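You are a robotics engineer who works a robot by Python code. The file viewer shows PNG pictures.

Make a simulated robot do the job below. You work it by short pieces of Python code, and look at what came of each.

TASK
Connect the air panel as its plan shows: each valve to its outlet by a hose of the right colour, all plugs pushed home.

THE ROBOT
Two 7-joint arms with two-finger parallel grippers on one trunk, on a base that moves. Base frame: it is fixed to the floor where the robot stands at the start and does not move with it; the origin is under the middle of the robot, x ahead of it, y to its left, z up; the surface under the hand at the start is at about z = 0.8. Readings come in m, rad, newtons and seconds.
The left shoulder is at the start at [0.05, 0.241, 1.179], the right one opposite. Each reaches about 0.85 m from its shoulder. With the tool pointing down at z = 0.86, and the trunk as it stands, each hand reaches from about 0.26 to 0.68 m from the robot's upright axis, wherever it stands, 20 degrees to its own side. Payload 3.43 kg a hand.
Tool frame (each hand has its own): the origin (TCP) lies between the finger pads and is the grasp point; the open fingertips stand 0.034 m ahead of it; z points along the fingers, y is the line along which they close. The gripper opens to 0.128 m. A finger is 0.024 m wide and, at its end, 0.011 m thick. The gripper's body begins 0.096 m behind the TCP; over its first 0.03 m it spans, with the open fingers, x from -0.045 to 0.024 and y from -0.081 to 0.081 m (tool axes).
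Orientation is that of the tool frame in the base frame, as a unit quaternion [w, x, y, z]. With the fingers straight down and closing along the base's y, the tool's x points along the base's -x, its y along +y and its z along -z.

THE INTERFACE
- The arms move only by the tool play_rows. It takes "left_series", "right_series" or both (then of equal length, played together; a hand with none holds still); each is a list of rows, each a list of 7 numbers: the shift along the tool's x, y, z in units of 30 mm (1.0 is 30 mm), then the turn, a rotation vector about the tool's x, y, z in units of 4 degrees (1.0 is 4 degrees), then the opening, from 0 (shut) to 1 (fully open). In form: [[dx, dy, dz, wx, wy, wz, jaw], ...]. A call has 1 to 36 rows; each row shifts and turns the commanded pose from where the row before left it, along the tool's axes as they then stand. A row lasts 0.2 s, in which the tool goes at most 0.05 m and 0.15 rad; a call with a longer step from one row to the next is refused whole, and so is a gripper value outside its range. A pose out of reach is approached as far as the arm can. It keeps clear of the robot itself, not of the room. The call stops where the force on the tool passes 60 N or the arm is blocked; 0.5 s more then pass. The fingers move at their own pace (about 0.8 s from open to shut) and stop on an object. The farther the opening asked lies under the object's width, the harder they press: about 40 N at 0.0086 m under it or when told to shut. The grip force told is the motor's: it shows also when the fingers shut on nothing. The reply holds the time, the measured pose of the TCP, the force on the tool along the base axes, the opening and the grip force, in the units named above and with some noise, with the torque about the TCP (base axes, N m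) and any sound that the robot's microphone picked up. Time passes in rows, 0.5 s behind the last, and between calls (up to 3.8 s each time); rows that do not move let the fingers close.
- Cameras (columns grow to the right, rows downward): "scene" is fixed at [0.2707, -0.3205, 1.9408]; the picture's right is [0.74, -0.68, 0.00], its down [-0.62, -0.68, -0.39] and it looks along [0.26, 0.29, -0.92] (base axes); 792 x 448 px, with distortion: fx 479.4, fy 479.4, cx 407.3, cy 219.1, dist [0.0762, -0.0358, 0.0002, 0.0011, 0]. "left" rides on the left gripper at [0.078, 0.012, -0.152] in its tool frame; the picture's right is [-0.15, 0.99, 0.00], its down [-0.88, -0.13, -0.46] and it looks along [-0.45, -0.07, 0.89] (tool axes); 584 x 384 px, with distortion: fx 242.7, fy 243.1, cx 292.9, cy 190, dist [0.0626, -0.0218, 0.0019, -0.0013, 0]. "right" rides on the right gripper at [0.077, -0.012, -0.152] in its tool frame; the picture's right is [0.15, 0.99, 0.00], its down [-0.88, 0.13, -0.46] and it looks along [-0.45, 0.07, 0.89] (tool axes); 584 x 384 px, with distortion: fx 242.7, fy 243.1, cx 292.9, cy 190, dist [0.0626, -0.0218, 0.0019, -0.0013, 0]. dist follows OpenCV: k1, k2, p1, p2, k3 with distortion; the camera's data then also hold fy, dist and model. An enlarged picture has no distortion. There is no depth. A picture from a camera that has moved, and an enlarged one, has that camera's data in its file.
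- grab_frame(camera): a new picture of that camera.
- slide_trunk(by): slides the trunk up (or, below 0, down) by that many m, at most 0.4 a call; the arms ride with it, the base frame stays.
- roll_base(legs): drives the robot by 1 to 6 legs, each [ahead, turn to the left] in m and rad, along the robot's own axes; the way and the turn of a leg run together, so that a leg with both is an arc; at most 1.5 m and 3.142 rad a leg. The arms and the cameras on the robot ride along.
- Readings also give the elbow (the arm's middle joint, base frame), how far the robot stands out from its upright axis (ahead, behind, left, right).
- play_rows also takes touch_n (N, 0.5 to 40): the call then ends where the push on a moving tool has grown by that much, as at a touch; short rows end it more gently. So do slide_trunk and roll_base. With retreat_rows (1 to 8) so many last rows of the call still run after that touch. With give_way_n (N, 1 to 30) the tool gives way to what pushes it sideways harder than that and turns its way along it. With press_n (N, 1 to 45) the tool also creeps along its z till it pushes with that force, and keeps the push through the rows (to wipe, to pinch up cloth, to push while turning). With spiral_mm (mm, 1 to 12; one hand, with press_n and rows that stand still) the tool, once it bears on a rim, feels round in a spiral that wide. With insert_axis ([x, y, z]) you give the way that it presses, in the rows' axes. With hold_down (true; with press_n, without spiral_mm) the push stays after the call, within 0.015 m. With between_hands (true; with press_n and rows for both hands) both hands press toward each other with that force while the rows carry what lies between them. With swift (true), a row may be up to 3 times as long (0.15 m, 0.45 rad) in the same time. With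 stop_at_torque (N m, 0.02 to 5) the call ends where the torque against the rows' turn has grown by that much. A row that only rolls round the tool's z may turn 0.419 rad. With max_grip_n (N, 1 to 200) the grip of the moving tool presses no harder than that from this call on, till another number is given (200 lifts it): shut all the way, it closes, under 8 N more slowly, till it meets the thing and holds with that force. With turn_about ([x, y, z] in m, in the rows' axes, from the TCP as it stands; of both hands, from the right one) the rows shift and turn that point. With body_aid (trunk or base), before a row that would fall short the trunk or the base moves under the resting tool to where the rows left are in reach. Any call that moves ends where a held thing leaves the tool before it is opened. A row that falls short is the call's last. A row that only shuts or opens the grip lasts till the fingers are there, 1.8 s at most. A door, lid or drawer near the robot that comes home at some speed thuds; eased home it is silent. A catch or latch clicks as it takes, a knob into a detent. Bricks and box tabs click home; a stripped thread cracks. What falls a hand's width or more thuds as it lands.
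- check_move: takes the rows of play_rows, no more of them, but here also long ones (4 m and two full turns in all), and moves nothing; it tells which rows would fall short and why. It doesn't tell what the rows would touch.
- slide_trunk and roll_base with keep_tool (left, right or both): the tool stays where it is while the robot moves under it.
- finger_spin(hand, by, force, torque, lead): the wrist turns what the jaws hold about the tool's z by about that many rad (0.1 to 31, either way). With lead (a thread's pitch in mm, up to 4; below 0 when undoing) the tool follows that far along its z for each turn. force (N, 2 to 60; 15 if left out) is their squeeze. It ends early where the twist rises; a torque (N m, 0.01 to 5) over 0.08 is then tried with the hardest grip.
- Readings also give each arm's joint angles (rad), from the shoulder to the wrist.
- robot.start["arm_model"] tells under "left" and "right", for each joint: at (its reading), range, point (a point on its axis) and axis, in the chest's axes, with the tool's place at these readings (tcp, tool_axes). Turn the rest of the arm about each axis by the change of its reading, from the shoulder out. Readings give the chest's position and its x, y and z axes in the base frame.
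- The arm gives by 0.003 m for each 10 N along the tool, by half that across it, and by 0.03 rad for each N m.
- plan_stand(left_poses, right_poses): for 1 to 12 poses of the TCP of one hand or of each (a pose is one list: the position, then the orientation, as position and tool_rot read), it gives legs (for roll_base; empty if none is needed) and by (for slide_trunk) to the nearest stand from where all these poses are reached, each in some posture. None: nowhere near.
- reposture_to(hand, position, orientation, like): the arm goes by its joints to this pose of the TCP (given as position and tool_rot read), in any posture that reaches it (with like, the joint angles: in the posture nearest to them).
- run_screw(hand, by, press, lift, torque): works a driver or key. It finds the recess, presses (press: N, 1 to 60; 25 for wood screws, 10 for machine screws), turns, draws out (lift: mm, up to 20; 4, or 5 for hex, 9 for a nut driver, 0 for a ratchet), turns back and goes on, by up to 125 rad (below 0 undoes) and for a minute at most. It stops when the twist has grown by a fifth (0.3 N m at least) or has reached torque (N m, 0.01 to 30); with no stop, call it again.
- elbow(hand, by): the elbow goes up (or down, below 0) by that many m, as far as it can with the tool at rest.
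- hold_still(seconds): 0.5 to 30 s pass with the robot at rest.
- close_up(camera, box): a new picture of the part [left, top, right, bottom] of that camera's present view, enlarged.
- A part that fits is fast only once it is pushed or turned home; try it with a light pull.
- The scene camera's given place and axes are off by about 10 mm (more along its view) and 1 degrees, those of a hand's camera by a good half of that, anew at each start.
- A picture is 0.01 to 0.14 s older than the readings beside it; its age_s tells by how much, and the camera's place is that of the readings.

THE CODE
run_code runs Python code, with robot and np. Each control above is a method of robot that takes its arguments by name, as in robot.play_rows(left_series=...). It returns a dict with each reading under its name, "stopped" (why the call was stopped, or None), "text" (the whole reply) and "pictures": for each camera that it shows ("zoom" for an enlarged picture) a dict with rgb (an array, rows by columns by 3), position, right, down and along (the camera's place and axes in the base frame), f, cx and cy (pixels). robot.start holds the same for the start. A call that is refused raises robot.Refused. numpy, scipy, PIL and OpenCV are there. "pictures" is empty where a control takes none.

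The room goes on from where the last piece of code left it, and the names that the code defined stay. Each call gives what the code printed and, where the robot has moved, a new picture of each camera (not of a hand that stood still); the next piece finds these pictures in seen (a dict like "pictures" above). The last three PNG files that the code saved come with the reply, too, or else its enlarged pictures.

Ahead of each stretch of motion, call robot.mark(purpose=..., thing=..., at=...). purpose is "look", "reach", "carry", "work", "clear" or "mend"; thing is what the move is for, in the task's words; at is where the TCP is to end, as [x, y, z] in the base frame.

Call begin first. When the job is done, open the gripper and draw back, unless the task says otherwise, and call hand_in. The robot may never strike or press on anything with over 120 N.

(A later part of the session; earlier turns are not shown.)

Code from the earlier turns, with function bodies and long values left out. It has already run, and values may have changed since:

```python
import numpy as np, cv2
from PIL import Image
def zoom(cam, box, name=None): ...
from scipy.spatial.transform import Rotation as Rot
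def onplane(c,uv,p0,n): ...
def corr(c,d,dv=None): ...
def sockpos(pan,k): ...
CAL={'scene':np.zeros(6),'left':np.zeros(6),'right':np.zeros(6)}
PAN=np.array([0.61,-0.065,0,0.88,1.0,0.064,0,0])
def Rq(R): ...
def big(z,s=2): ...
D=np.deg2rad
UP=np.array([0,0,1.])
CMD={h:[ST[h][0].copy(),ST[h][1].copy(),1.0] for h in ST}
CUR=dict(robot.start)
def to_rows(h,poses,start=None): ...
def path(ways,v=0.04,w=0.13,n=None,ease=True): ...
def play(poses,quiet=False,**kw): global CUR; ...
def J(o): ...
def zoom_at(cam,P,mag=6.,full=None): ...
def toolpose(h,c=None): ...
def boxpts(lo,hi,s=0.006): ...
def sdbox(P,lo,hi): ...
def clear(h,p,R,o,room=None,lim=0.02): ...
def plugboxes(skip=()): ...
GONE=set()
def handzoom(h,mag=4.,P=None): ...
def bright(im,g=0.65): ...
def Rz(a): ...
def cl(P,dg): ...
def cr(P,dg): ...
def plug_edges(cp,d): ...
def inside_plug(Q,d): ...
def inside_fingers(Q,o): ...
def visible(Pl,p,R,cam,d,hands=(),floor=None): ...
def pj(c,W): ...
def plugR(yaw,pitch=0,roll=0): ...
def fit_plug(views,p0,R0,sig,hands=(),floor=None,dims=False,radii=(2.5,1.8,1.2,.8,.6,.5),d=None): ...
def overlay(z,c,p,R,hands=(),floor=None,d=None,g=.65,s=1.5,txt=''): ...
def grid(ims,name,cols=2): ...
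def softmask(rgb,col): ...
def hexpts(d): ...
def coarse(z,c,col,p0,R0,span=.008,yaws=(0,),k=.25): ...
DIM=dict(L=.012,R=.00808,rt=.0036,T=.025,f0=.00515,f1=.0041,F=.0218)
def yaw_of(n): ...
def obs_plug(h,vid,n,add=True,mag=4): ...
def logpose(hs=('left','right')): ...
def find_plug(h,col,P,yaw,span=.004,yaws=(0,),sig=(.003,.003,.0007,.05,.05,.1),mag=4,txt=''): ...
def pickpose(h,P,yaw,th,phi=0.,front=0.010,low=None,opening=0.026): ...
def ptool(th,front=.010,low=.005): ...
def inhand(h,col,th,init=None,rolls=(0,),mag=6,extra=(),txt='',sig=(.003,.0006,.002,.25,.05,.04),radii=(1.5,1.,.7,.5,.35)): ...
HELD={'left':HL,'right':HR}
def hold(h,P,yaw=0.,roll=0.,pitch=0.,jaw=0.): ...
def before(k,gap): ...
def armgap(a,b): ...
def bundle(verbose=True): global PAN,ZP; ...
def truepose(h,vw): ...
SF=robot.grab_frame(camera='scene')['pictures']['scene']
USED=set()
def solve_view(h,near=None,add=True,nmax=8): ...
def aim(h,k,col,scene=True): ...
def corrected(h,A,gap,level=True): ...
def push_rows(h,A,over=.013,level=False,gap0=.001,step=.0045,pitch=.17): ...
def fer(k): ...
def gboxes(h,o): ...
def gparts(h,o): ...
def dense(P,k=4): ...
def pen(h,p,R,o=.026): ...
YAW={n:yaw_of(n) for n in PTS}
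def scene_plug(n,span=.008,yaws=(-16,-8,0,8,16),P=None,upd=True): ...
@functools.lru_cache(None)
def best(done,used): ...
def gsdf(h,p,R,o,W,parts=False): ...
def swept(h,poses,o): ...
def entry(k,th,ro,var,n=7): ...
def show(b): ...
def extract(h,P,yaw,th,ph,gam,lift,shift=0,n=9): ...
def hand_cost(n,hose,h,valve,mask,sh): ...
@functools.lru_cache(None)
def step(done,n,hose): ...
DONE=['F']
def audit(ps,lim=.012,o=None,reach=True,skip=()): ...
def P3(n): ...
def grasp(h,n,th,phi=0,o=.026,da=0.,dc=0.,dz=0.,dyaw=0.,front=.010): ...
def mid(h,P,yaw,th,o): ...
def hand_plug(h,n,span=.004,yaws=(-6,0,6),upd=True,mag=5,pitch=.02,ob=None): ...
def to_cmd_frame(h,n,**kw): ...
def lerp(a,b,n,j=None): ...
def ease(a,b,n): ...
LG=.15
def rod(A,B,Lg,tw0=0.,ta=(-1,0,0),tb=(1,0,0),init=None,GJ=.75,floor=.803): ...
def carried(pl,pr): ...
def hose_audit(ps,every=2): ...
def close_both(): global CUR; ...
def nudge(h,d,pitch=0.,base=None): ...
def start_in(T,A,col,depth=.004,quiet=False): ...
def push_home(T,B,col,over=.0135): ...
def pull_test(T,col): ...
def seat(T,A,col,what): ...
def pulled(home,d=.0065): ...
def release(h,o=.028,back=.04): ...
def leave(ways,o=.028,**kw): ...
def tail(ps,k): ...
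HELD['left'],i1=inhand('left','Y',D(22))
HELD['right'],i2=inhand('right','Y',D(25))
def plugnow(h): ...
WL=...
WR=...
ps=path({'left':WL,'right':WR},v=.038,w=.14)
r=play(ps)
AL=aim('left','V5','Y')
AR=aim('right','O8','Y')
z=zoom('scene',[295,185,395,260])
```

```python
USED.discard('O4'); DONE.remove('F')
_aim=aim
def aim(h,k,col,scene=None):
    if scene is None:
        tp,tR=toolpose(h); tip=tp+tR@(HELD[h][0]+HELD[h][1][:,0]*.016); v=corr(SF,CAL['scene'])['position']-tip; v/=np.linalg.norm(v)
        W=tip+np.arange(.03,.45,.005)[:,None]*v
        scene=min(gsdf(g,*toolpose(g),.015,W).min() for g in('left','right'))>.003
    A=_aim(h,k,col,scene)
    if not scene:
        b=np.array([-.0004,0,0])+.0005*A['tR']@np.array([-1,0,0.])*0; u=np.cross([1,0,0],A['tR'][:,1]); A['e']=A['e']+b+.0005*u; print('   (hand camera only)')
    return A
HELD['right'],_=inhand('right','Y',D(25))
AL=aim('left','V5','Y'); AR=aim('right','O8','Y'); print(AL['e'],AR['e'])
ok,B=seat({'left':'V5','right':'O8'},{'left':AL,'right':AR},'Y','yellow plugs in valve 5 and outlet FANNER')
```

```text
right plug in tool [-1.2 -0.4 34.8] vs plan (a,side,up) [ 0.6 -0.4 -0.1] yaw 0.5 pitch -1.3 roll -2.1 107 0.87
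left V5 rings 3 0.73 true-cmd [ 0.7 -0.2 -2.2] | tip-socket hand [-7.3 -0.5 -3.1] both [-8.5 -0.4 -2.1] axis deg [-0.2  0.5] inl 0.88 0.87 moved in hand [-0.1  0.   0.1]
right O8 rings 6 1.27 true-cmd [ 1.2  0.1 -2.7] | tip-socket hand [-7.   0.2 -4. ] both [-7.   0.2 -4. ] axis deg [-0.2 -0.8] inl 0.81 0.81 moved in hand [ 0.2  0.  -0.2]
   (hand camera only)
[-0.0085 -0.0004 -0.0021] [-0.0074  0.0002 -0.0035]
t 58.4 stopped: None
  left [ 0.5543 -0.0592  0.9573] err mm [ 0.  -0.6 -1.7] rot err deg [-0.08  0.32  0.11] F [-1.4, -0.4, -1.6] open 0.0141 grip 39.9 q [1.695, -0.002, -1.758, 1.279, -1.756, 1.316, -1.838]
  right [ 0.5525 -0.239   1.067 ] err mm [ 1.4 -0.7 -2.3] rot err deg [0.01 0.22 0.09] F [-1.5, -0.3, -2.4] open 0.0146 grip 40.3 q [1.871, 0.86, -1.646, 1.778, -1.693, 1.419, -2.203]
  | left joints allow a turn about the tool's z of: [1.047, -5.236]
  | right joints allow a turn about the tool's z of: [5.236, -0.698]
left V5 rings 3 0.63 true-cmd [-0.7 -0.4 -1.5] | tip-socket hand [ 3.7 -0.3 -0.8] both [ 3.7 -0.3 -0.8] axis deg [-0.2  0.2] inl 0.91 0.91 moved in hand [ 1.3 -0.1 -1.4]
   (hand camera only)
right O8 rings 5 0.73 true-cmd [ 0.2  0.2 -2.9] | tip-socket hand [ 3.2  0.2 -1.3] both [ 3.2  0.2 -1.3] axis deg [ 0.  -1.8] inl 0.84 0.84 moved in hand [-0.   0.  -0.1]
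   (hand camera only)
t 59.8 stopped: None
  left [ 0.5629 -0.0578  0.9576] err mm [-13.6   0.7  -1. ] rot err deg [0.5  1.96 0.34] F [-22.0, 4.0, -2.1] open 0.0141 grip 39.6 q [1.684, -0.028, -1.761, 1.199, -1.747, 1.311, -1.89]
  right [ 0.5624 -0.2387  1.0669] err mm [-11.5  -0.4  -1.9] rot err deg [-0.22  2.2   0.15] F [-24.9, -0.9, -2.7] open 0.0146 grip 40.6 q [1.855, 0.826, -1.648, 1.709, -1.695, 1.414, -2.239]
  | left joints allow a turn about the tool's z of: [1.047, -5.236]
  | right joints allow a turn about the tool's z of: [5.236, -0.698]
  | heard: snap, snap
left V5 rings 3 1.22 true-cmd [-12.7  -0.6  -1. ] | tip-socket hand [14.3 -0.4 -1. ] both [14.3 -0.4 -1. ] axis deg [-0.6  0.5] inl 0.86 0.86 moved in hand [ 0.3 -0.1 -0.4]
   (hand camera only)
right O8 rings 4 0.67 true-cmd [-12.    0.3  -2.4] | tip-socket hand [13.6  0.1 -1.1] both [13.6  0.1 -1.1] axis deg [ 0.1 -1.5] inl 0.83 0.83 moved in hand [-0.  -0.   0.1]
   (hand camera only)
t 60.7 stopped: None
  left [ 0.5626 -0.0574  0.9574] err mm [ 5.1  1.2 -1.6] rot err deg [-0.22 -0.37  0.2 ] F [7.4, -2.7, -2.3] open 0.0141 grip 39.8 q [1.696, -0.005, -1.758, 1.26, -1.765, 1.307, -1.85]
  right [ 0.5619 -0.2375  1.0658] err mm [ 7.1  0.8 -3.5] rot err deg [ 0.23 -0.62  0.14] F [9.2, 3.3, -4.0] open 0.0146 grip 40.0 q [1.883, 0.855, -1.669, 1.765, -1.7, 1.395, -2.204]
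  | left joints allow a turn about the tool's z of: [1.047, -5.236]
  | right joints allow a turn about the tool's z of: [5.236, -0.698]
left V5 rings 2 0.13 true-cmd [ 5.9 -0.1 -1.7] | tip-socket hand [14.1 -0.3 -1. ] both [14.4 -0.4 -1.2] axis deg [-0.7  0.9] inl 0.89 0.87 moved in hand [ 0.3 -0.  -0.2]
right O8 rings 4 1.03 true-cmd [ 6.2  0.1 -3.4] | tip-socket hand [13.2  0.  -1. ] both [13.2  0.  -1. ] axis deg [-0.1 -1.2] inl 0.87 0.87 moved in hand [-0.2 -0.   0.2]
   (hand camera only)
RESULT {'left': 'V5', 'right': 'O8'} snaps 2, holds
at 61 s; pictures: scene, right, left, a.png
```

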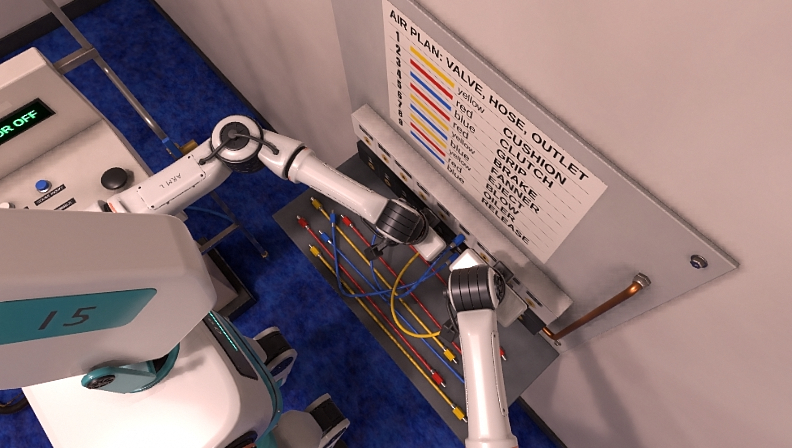

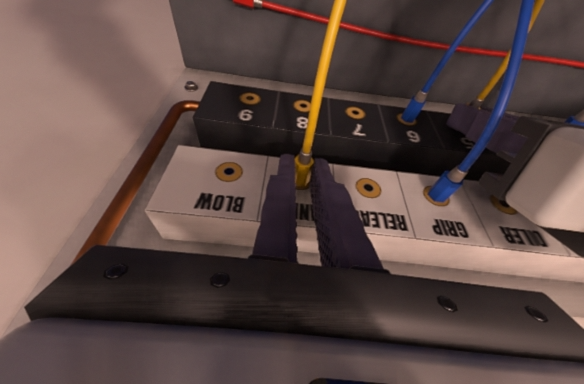

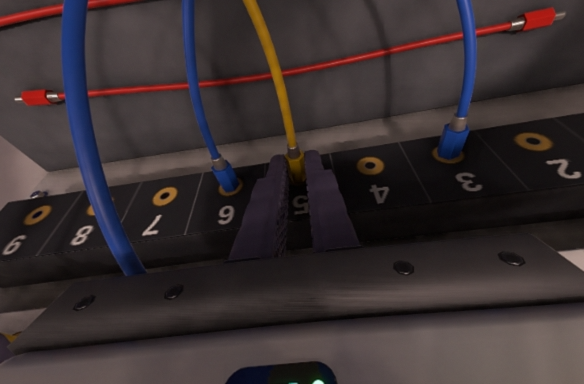

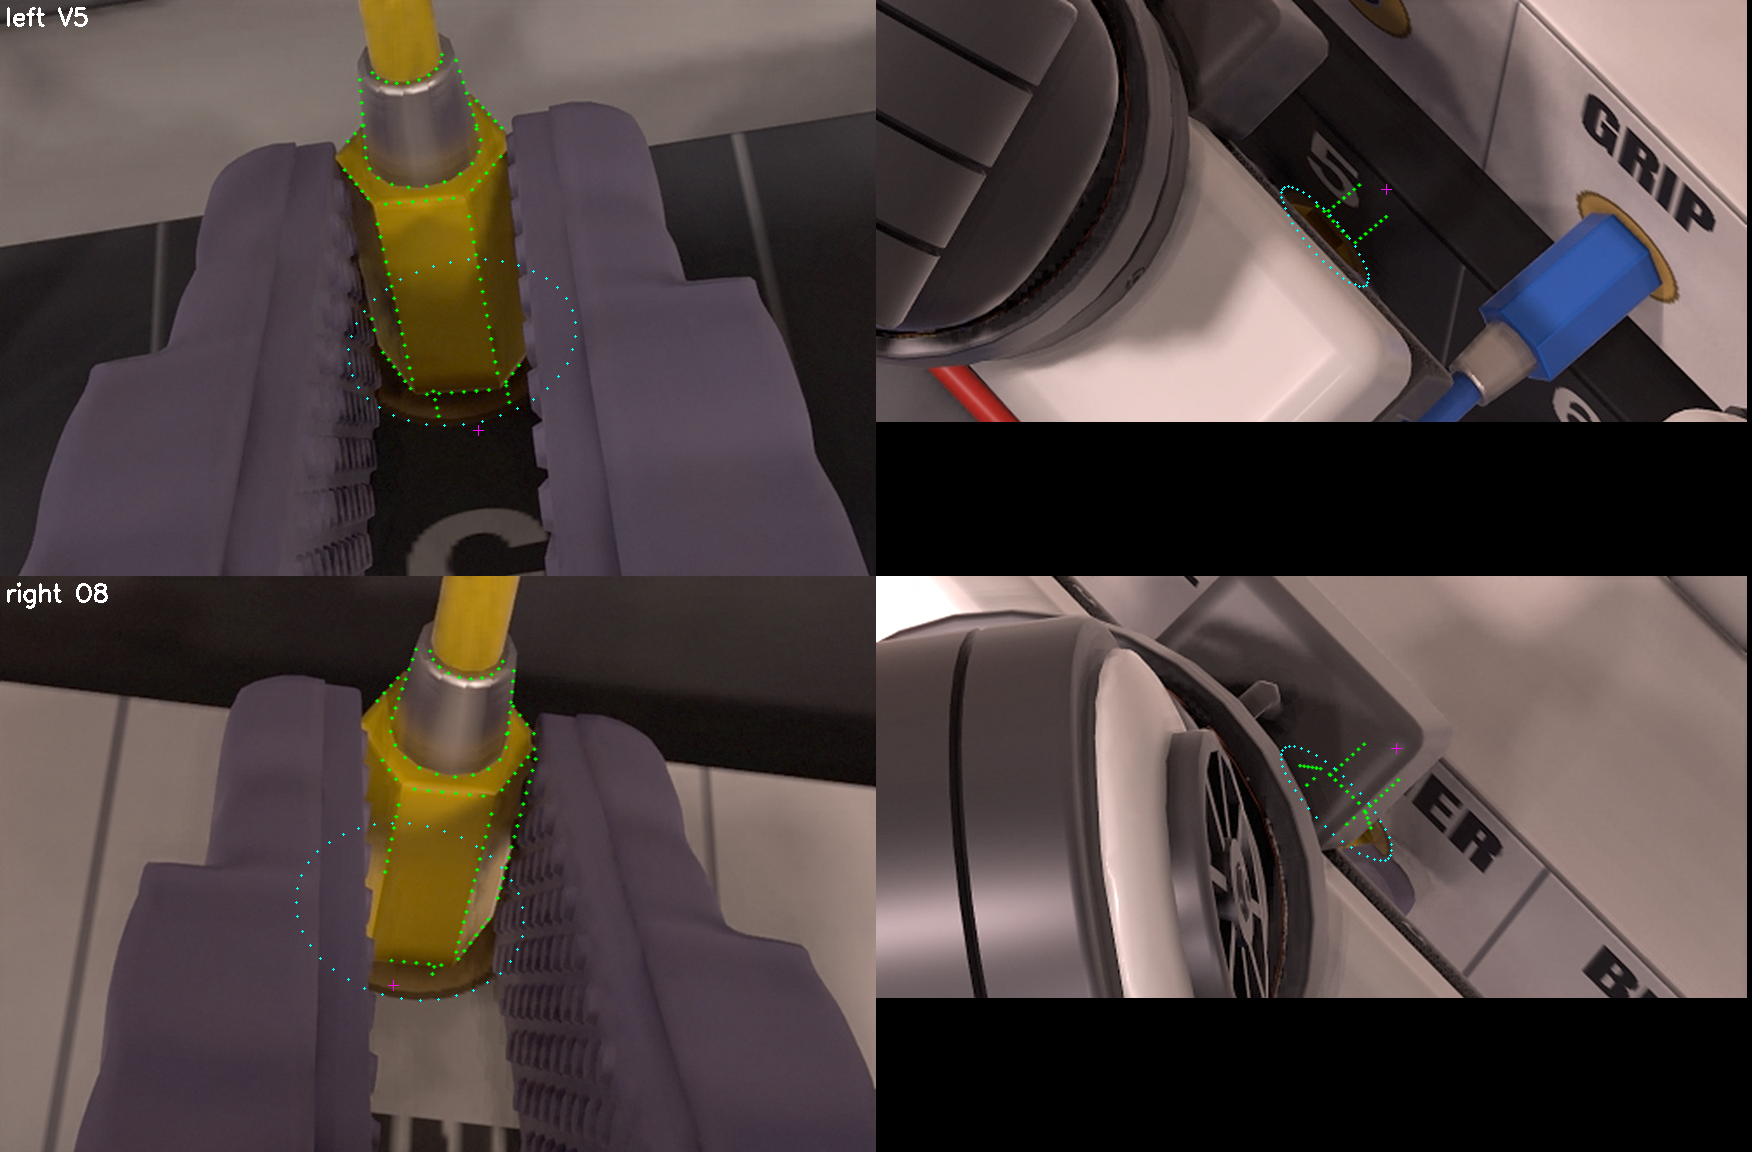

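```python
DONE.append('E'); GONE.add('h2')
def aim(h,k,col,scene=None):
    if scene is None:
        tp,tR=toolpose(h); tip=tp+tR@(HELD[h][0]+HELD[h][1][:,0]*.016); v=corr(SF,CAL['scene'])['position']-tip; v/=np.linalg.norm(v)
        W=tip+np.arange(.03,.45,.005)[:,None]*v
        scene=min(gsdf(g,*toolpose(g),.015,W).min() for g in('left','right'))>.004
    keep=HELD[h]; A=_aim(h,k,col,scene)
    if not scene:
        HELD[h]=keep; u=np.cross([1,0,0],A['tR'][:,1]); A['e']=A['e']+[-.0006,0,0]+.0007*u; print('   (hand camera only)',np.round(A['e']*1e3,1))
    return A
zz_=zoom('scene',[295,185,395,260]); c=corr(zz_,CAL['scene'])
P=onplane(c,(648/2,398/2),[0,0,.812],[0,0,1]); T=onplane(c,(646/2,296/2),[0,0,.808],[0,0,1]); yF=np.arctan2(*(T-P)[1::-1]); print(P,np.rad2deg(yF))
out=[]; z=zoom_at('scene',P,10,SF); c=corr(z,CAL['scene'])
for ro in(30,0):
    p,R,info=fit_plug([(z,c)],P,plugR(yF,D(-8),D(ro)),[.002,.002,.0005,.3,.08,.08],radii=(2,1.4,1.,.7,.5)); print(p,np.rad2deg(np.arctan2(R[1,0],R[0,0])),np.rad2deg(np.arcsin(R[2,0])),np.rad2deg(info['x'][3]),info['inl'])
    out.append(overlay(z,c,p,R,s=.73))
out+=[scene_plug(n,.006,(-6,0,6)) for n in('h4L','h5L','h6L','h7L','h8L','h1R')]
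grid(out,'a.png',3)
def flush(k,col,cam='scene'):
    P=sockpos(PAN,k)-[DIM['L'],0,0]; z=zoom_at(cam,P,10 if cam=='scene' else 5,SF if cam=='scene' else None); c=corr(z,CAL[cam]); best_=None
    for ro in(0,15,30,45):
        p,R,info=fit_plug([(z,c)],P,plugR(0,0,D(ro)),[.002,.0003,.0003,.2,.015,.015] if cam=='scene' else [.002,.001,.001,.2,.015,.015],radii=(1.5,1.,.7,.5))
        if best_ is None or info['inl']>best_[2]['inl']: best_=(p,R,info)
    p,R,info=best_; print(k,'gap to face mm',round((P-p)[0]*1e3,1),'inl',round(info['inl'],2))
    return overlay(z,c,p,R,s=.73 if cam=='scene' else 1,txt=k)
grid([flush('V3','B'),flush('O6','B'),flush('V6','B','left'),flush('V6','B','right')],'b.png',2)
```

```text
[0.4536 0.1834 0.812 ] 54.197932617480284
[0.4526 0.1823 0.8122] 53.10934303935783 -0.5058490752352667 11.048946983119512 0.8675496688741722
[0.4526 0.1824 0.8121] 53.120312692501635 -0.5000786365820785 -18.849124609416315 0.9139072847682119
h4L [0.4764 0.1544 0.808 ] moved [1.9 0.8] yaw 90.4 0.89
h5L [0.4479 0.2437 0.808 ] moved [-0.1  0. ] yaw 89.3 0.87
h6L [0.4085 0.1565 0.808 ] moved [-0.1 -0.3] yaw 92.4 0.9
h7L [0.3905 0.2257 0.808 ] moved [-0.  0.] yaw 90.0 0.89
h8L [0.3672 0.144  0.808 ] moved [-0.1 -0.2] yaw 91.1 0.88
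h1R [ 0.5344 -0.3225  0.8081] moved [ 1.3 -0.1] yaw -91.7 0.38
V3 gap to face mm -1.1 inl 0.7
O6 gap to face mm 0.3 inl 0.94
V6 gap to face mm -1.5 inl 0.88
V6 gap to face mm 0.2 inl 0.83
at 61 s; pictures: a.png, b.png
```

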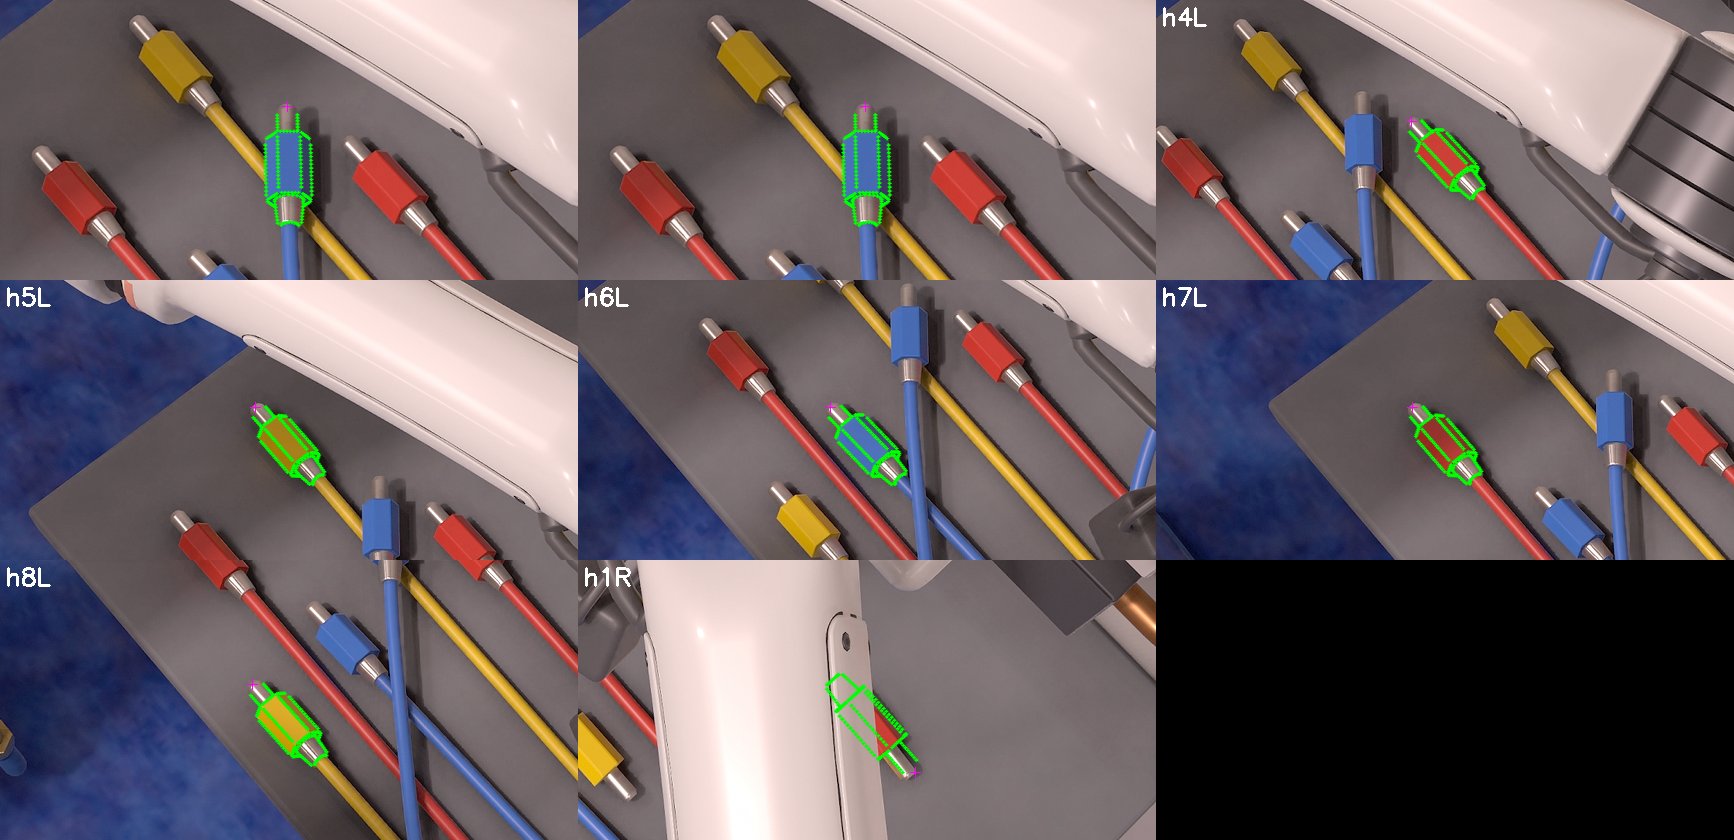

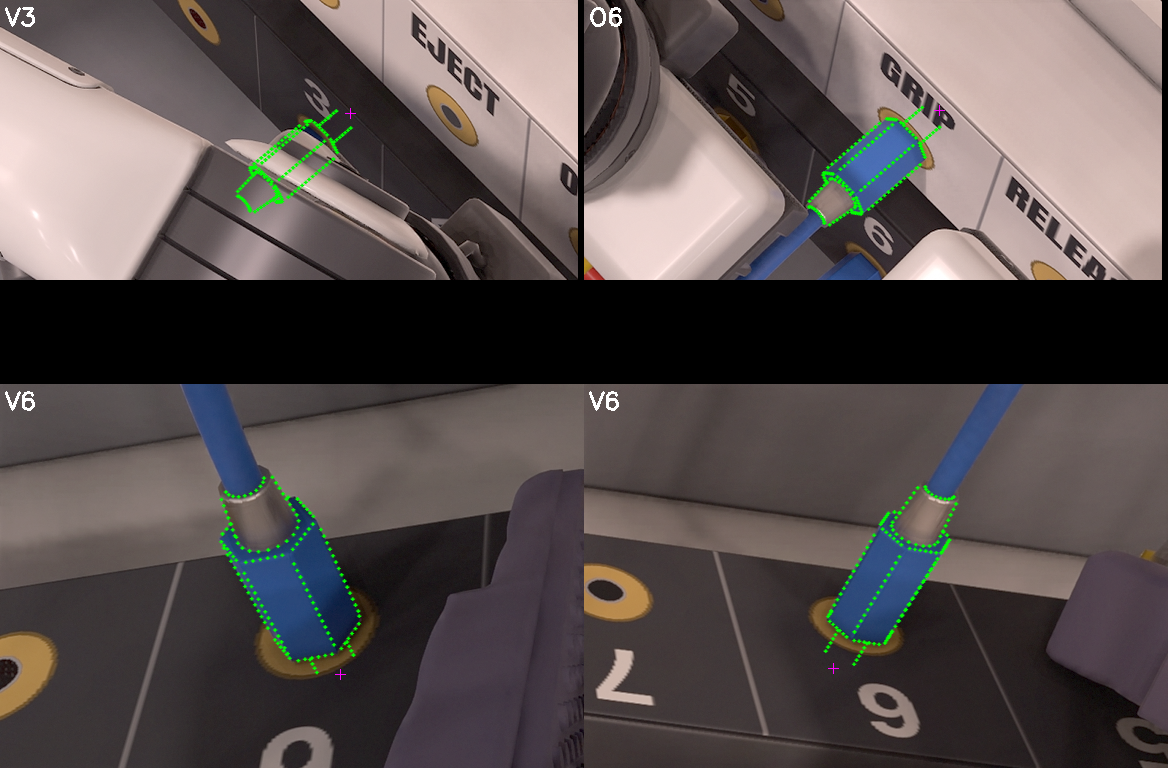

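```python
PF=np.array([.4526,.1823,.813]); yF=D(53.1)
def graspF(dz=0.,o=.022,low=.005): return (*pickpose('left',PF+UP*dz,yF,D(22),0,low=low),J(o))
WL=[mid('left',(.51,.07,.99),22,22,.024),graspF(.045)]
WR=[mid('right',(.50,-.315,1.05),-45,23,.026),grasp('right','h4R',22,2,o=.026,dz=.13)]
ps=leave({'left':WL,'right':WR},v=.045,w=.14); audit(tail(ps,3),reach=False); print(robot.check_move(**{h+'_series':to_rows(h,ps[h]) for h in ps})['text'])
robot.mark(purpose='mend',thing='fallen blue plug of outlet EJECT',at=WL[-1][0].tolist())
r=play(ps); logpose()
z=handzoom('left',5,PF); c=corr(z,CAL['left']); hands=[(*toolpose('left'),CUR['left_opening'])]; z2=zoom_at('scene',PF,10,SF)
res=[fit_plug([(z,c)],PF,plugR(yF,0,D(ro)),[.002,.002,.002,.2,.05,.05],hands,radii=(2,1.4,1.,.7,.5)) for ro in(41,20)]
p,R,info=max(res,key=lambda x:x[2]['inl']); print(p,np.rad2deg(np.arctan2(R[1,0],R[0,0])),np.rad2deg(np.arcsin(R[2,0])),Rot.from_matrix(R).as_euler('ZYX',degrees=True),info['inl'])
grid([overlay(z,c,p,R,hands)],'a.png',1)
z=zoom('scene',[285,170,505,370]); Image.fromarray(big(z,1.5)).save('b.png')
```

```text
left 16 rows; room {} loops {}
right 16 rows; room {} loops {}
hand gap 0.063 at 0
every row is in reach
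t 65.4 stopped: None
  left [0.4453 0.1728 0.8894] err mm [1.  1.6 0.4] rot err deg [-0.02  0.2   0.06] F [-1.4, 0.1, 0.0] open 0.0225 grip 0.1 q [1.67, 0.52, -1.93, 1.941, -1.873, 1.525, -0.752]
  right [ 0.4667 -0.3323  0.9674] err mm [ 0.2 -0.3 -1.3] rot err deg [-0.44  0.06  0.07] F [-0.1, -0.2, 0.3] open 0.0265 grip 0.1 q [1.766, 0.874, -1.815, 1.808, -1.74, 1.738, -0.67]
  | left joints allow a turn about the tool's z of: [2.269, -4.014]
  | right joints allow a turn about the tool's z of: [3.665, -2.269]
left cam-cmd [ 0.5 -0.1  0.7] read-cmd [1.  1.6 0.4] rot [-0.07  0.19  0.04]
right cam-cmd [ 1.4 -1.2 -0.4] read-cmd [ 0.2 -0.3 -1.3] rot [-0.4   0.06  0.12]
[0.4527 0.182  0.8132] 53.05269724011084 -1.174830909182577 [53.0527  1.1748 41.8609] 0.9090909090909091
at 65 s; pictures: scene, right, left, a.png, b.png
```

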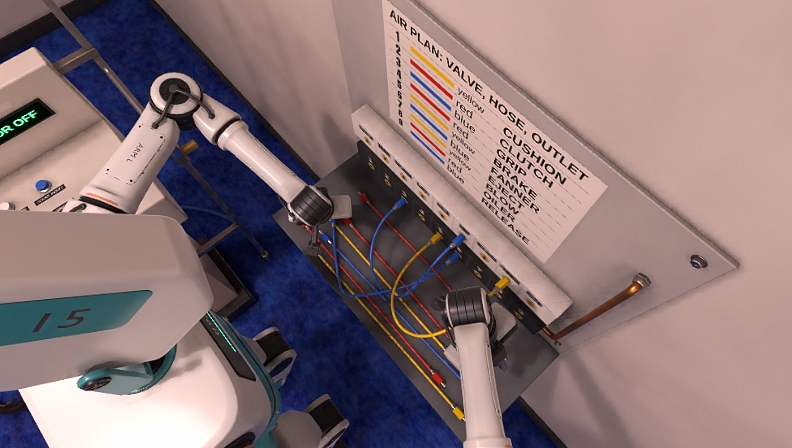

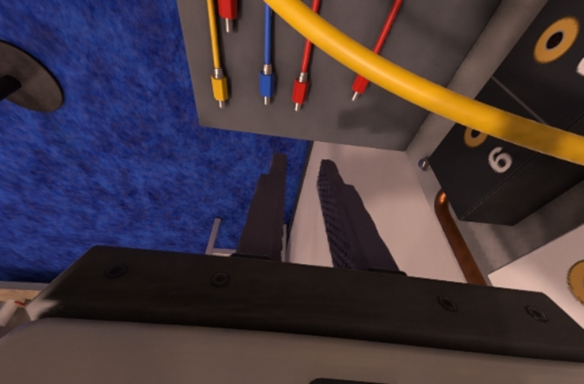

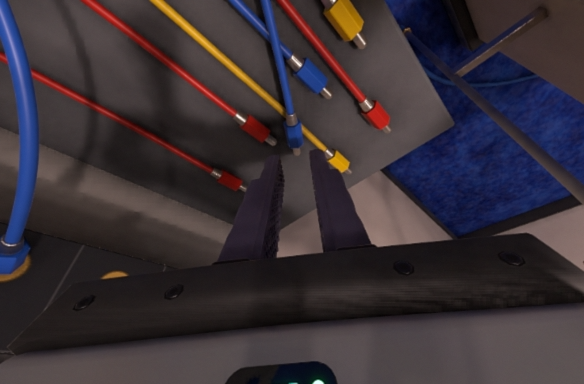

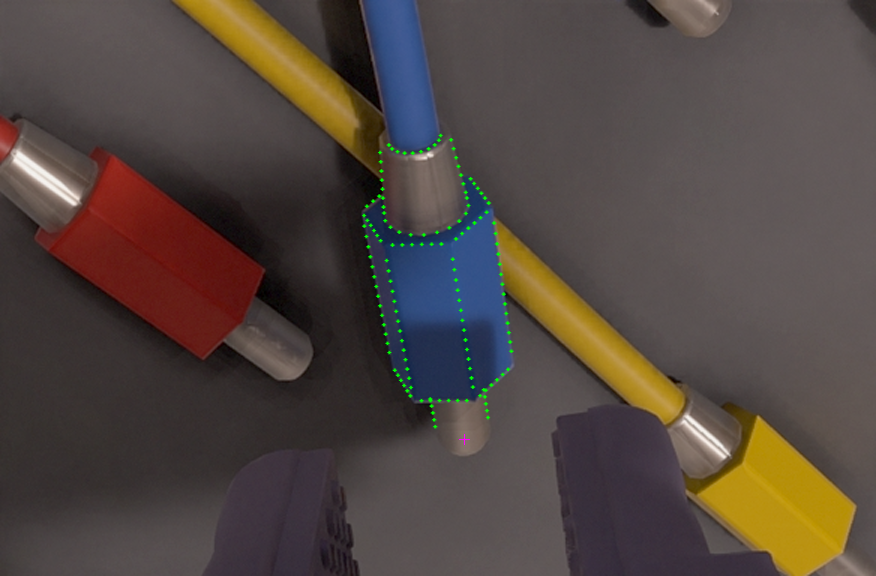

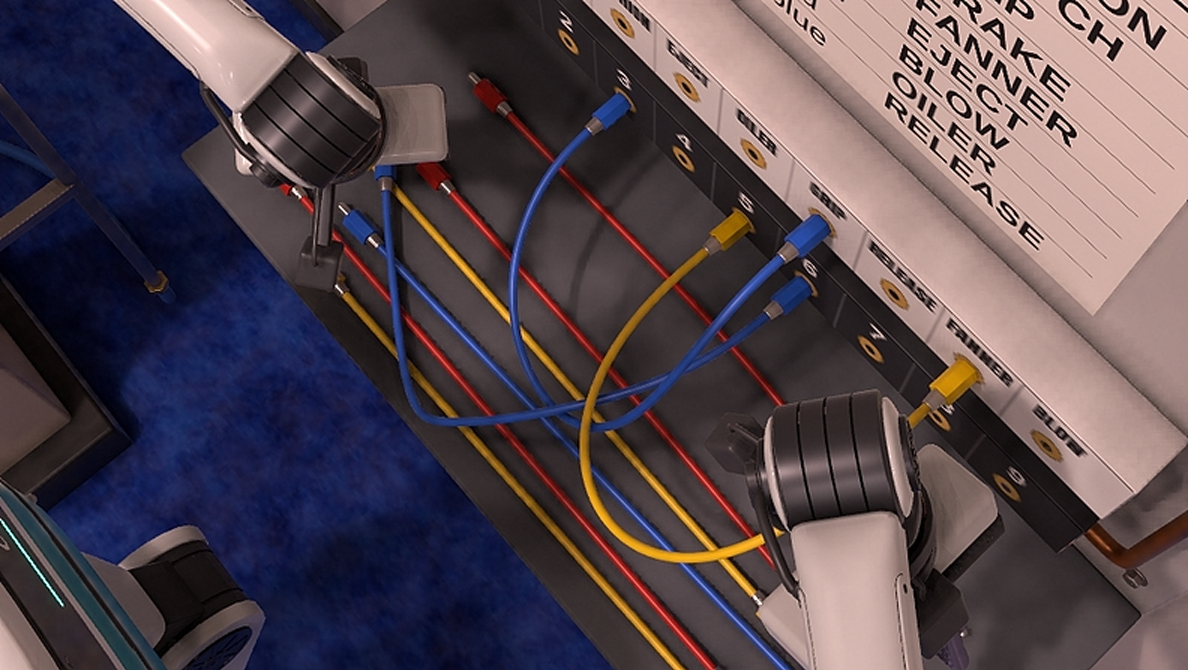

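```python
PF=p-(toolpose('left')[0]-CMD['left'][0])*.7; yF=np.arctan2(R[1,0],R[0,0])
g=graspF(0,.0225,low=.0055); g=(g[0],g[1],CMD['left'][2])
robot.mark(purpose='mend',thing='fallen blue plug of outlet EJECT, grip',at=g[0].tolist())
r=play({'left':ease(CMD['left'],g,5)+[g]+[(g[0],g[1],0)]*3})
HELD['left'],i1=inhand('left','B',D(22),rolls=(0,D(12),D(30))); grid([i1],'a.png',1)
WL=[hold('left',(.45,.175,.87),D(52)),hold('left',(.465,.125,.99),D(35)),hold('left',(.515,.025,1.045),D(6)),hold('left',before('O4',.009))]
ps=path({'left':WL},v=.038,w=.14); audit(ps)
for q in ps['left'][::2]:
    a=q[1]@HELD['left'][1][:,0]; P=rod(q[0]+q[1]@HELD['left'][0]-a*DIM['F'],fer('V6'),LG,0,-a); print(P[P[:,2].argmin()].round(3),P[:,0].min().round(3))
```

```text
t 67.9 stopped: None
  left [0.4454 0.1725 0.8432] err mm [ 1.4  1.5 -0. ] rot err deg [ 0.08 -0.    0.09] F [0.2, -1.0, -0.3] open 0.0137 grip 40.0 q [1.58, 0.49, -1.981, 1.89, -1.967, 1.464, -0.724]
  | left joints allow a turn about the tool's z of: [2.269, -4.014]
left plug in tool [-2.4 -0.  34.2] vs plan (a,side,up) [ 1.2 -0.   0.2] yaw -0.0 pitch 0.2 roll 15.9 111 0.88
left 12 rows; room {} loops {}
hand gap 0.124 at 11
every row is in reach
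[0.373 0.037 0.817] 0.37
[ 0.36  -0.027  0.858] 0.357
[ 0.382 -0.082  0.889] 0.348
[ 0.395 -0.098  0.901] 0.344
[ 0.413 -0.11   0.905] 0.347
[ 0.414 -0.107  0.903] 0.363
at 68 s; pictures: scene, left, a.png
```

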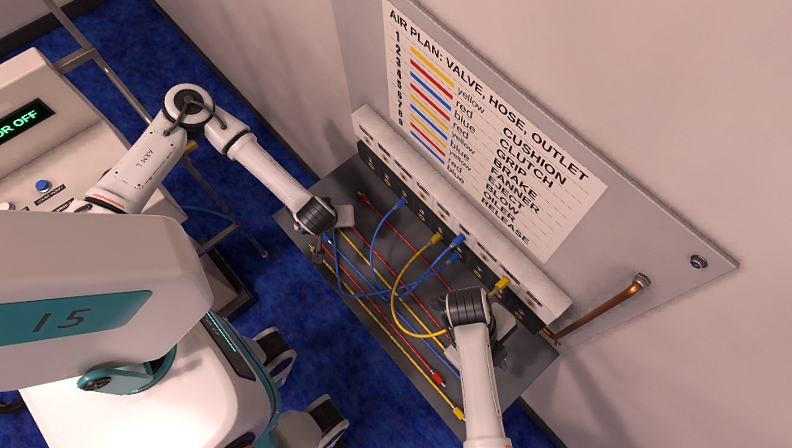

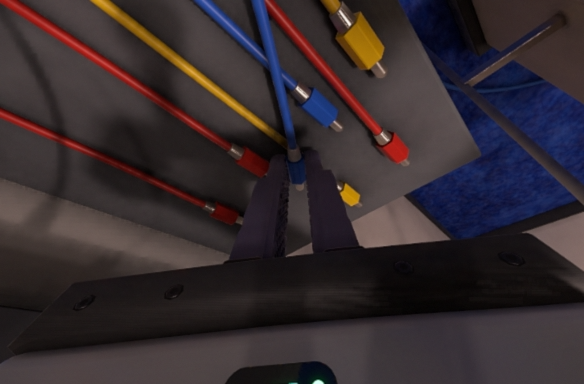

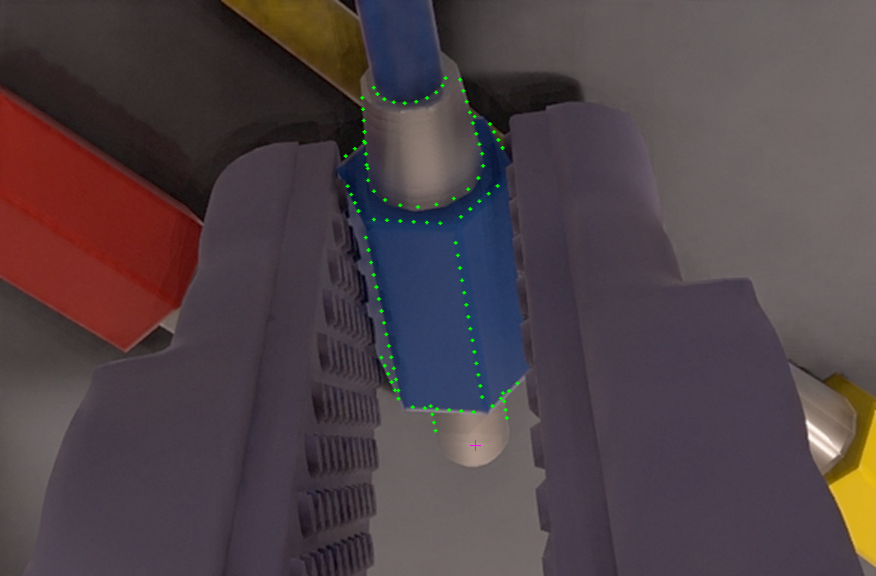

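```python
robot.mark(purpose='mend',thing='blue plug back to outlet EJECT',at=WL[-1][0].tolist())
r=play(ps)
AL=aim('left','O4','B'); grid(AL['ims'],'a.png')
```

```text
t 70.7 stopped: None
  left [ 0.5416 -0.0006  1.0653] err mm [ 1.5 -1.6 -1.2] rot err deg [-0.02  0.12  0.09] F [-0.3, 0.1, -1.1] open 0.0137 grip 39.7 q [1.862, 0.187, -1.625, 1.452, -1.648, 1.491, -1.868]
  | left joints allow a turn about the tool's z of: [1.047, -4.887]
left O4 rings 7 0.54 true-cmd [ 1.6 -1.6 -1.1] | tip-socket hand [-8.7 -1.5 -0.9] both [-8.7 -1.5 -0.9] axis deg [-0.  -2.5] inl 0.84 0.84 moved in hand [-1.2  0.1  1.3]
   (hand camera only) [-9.3 -1.5 -0.2]
at 71 s; pictures: scene, left, a.png
```

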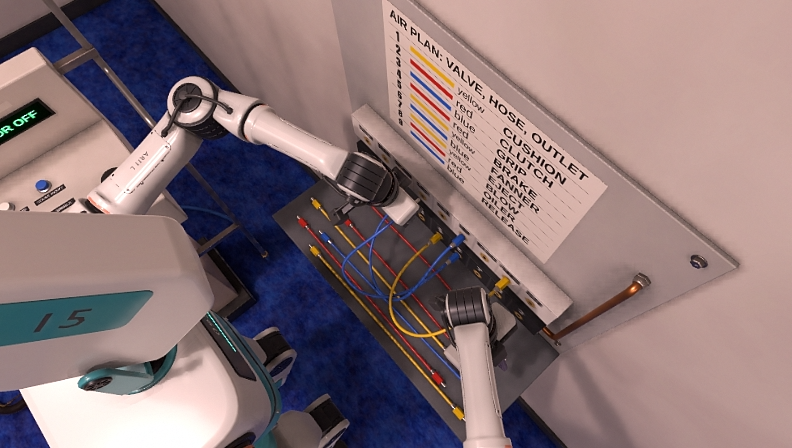

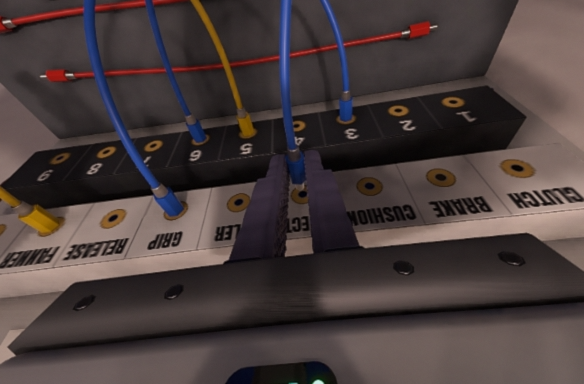

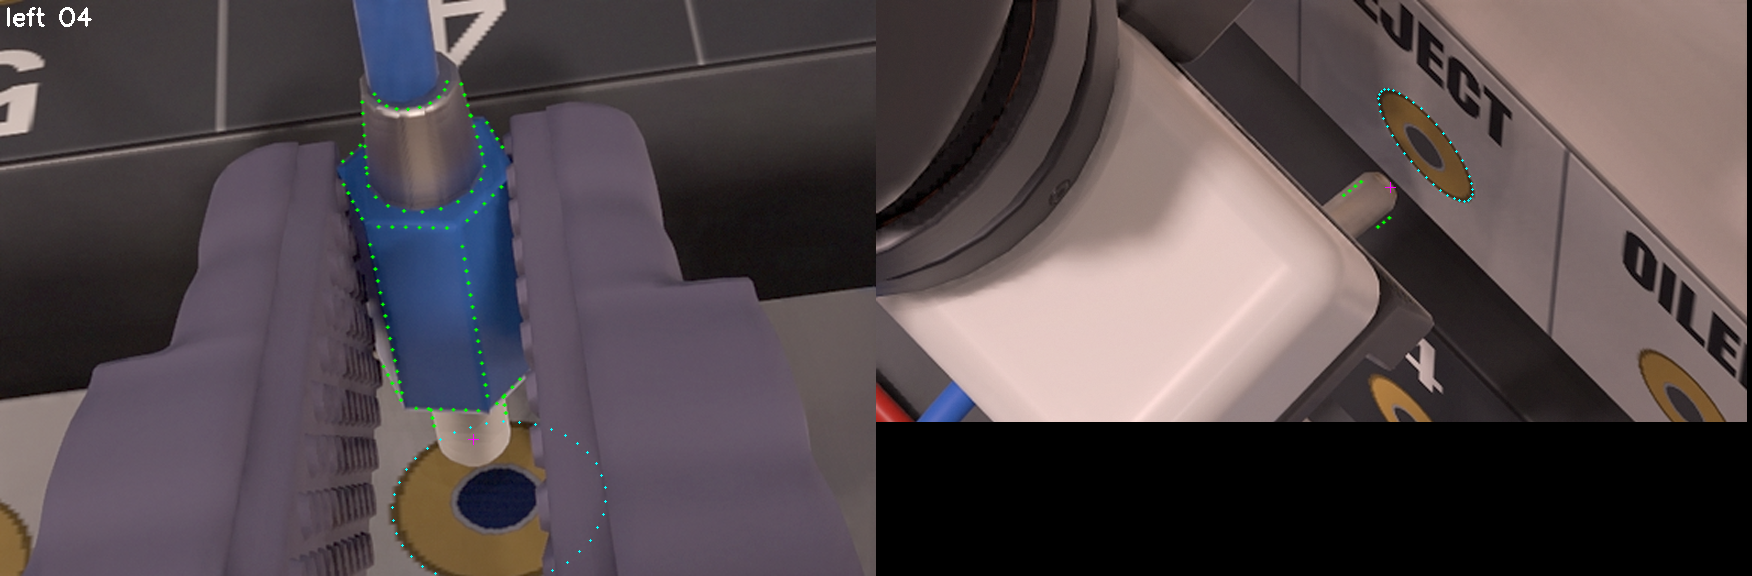

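```python
_pe=plug_edges
def plug_edges(cp,d):
    P,T=_pe(cp,d); X=np.array([1.,0,0]); v=cp-X*d['T']; v/=np.linalg.norm(v); rho=.0018; a0=np.arctan2(v[1],v[2])+(0 if v[0]<0 else np.pi); Q=[]
    for a in a0+np.linspace(-1.35,1.35,61):
        e=np.array([0,np.sin(a),np.cos(a)]); b=np.arctan(abs(e@v)/max(abs(v[0]),1e-3)); Q.append(X*(d['T']-rho)+e*(d['rt']-rho)+rho*(np.cos(b)*e+np.sin(b)*X))
    Q=np.array(Q); t=np.gradient(Q,axis=0); t/=np.linalg.norm(t,axis=1,keepdims=True)
    return np.r_[P,Q[::4]],np.r_[T,t[::4]]
_ip=inside_plug
def inside_plug(Q,d):
    x=Q[...,0]; return _ip(Q,d)&~((x>d['T']-.002)&(np.hypot(Q[...,1],Q[...,2])>d['rt']-.0019))
out=[]
for n in('h5L','h7L','h8L','h6L'):
    z=zoom_at('scene',P3(n),10,SF); c=corr(z,CAL['scene'])
    if n=='h6L': continue
    p,R,info=fit_plug([(z,c)],P3(n),plugR(YAW[n],0,np.pi/6),[.002,.002,.0001,.05,.01,.05],floor=.8,dims=True,radii=(1.,.7,.5)); print(n,{k:round(float(v)*1e3,2) for k,v in info['d'].items()},info['inl'])
z=handzoom('left',6,P3('h1L')); c=corr(z,CAL['left']); p,R=coarse(z,c,'R',P3('h1L'),plugR(YAW['h1L'],0,np.pi/6),.004)
p,R,info=fit_plug([(z,c)],p,R,[.002,.002,.0005,.05,.01,.05],floor=.8,dims=True,radii=(1.5,1.,.7,.5)); print({k:round(float(v)*1e3,2) for k,v in info['d'].items()},info['inl'])
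AL=aim('left','O4','B',scene=False); AL=aim('left','O4','B',scene=True); grid(AL['ims'],'a.png')
```

```text
h5L {'L': 11.96, 'R': 8.04, 'rt': 3.43, 'T': 25.15, 'f0': 5.2, 'f1': 4.16, 'F': 21.4} 0.9518072289156626
h7L {'L': 11.97, 'R': 8.03, 'rt': 2.86, 'T': 25.56, 'f0': 5.13, 'f1': 4.29, 'F': 21.42} 0.9272727272727272
h8L {'L': 11.99, 'R': 8.06, 'rt': 3.28, 'T': 24.02, 'f0': 5.23, 'f1': 4.23, 'F': 21.47} 0.8909090909090909
{'L': 11.97, 'R': 7.99, 'rt': 3.61, 'T': 25.09, 'f0': 5.17, 'f1': 4.16, 'F': 21.49} 0.9006211180124224
left O4 rings 8 0.61 true-cmd [ 1.6 -1.7 -1.1] | tip-socket hand [-8.2 -1.4 -0.6] both [-8.2 -1.4 -0.6] axis deg [ 0.3 -0.9] inl 0.77 0.77 moved in hand [-0.7  0.1  1. ]
   (hand camera only) [-8.8 -1.4  0.1]
left O4 rings 8 0.61 true-cmd [ 1.6 -1.6 -1.1] | tip-socket hand [-7.8 -1.4 -0.9] both [-8.5 -1.3 -0.3] axis deg [ 0.3 -1.3] inl 0.77 0.72 moved in hand [-1.   0.1  1.5]
at 71 s; pictures: a.png
```

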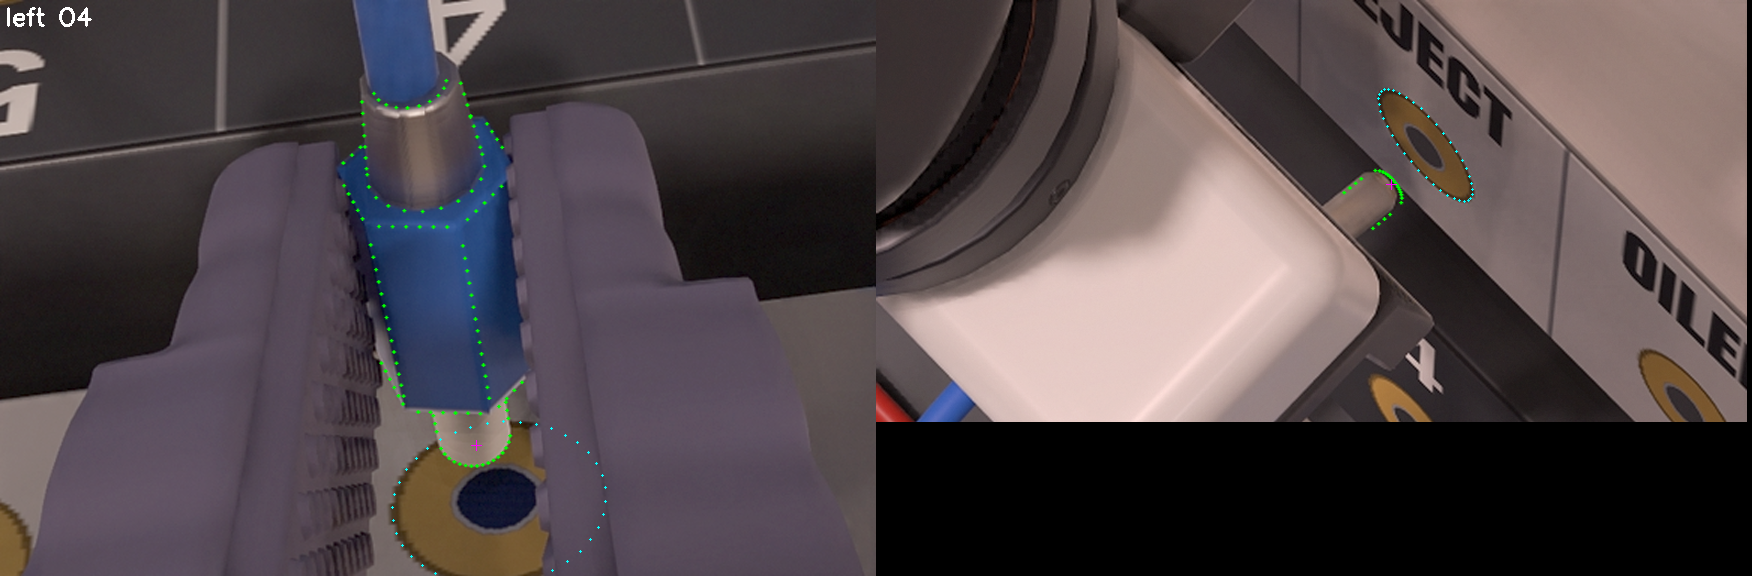

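```python
DIM['F']=.0215; AL['e']=np.array([-.0088,-.0012,0.]); AL['axis']=np.array([1,.004,-.015])
ok,B=seat({'left':'O4'},{'left':AL},'B','blue plug in outlet EJECT')
z=zoom('scene',[300,170,520,370]); Image.fromarray(big(z,1.5)).save('b.png')
```

```text
t 71.9 stopped: None
  left [0.5543 0.0011 1.0658] err mm [ 1.4 -1.1 -0.7] rot err deg [-0.27  0.37  0.16] F [-1.2, 0.5, 0.1] open 0.0137 grip 39.5 q [1.854, 0.178, -1.627, 1.401, -1.646, 1.484, -1.908]
  | left joints allow a turn about the tool's z of: [1.047, -4.887]
left O4 rings 8 0.53 true-cmd [ 0.1 -1.5 -1.7] | tip-socket hand [ 1.7 -0.1 -0.5] both [ 1.7 -0.1 -0.5] axis deg [ 0.  -2.1] inl 0.87 0.87 moved in hand [-1.   0.   0.8]
   (hand camera only) [ 1.1 -0.1  0.2]
RESULT {'left': 'O4'} not entered
at 72 s; pictures: scene, left, a.png, b.png
```

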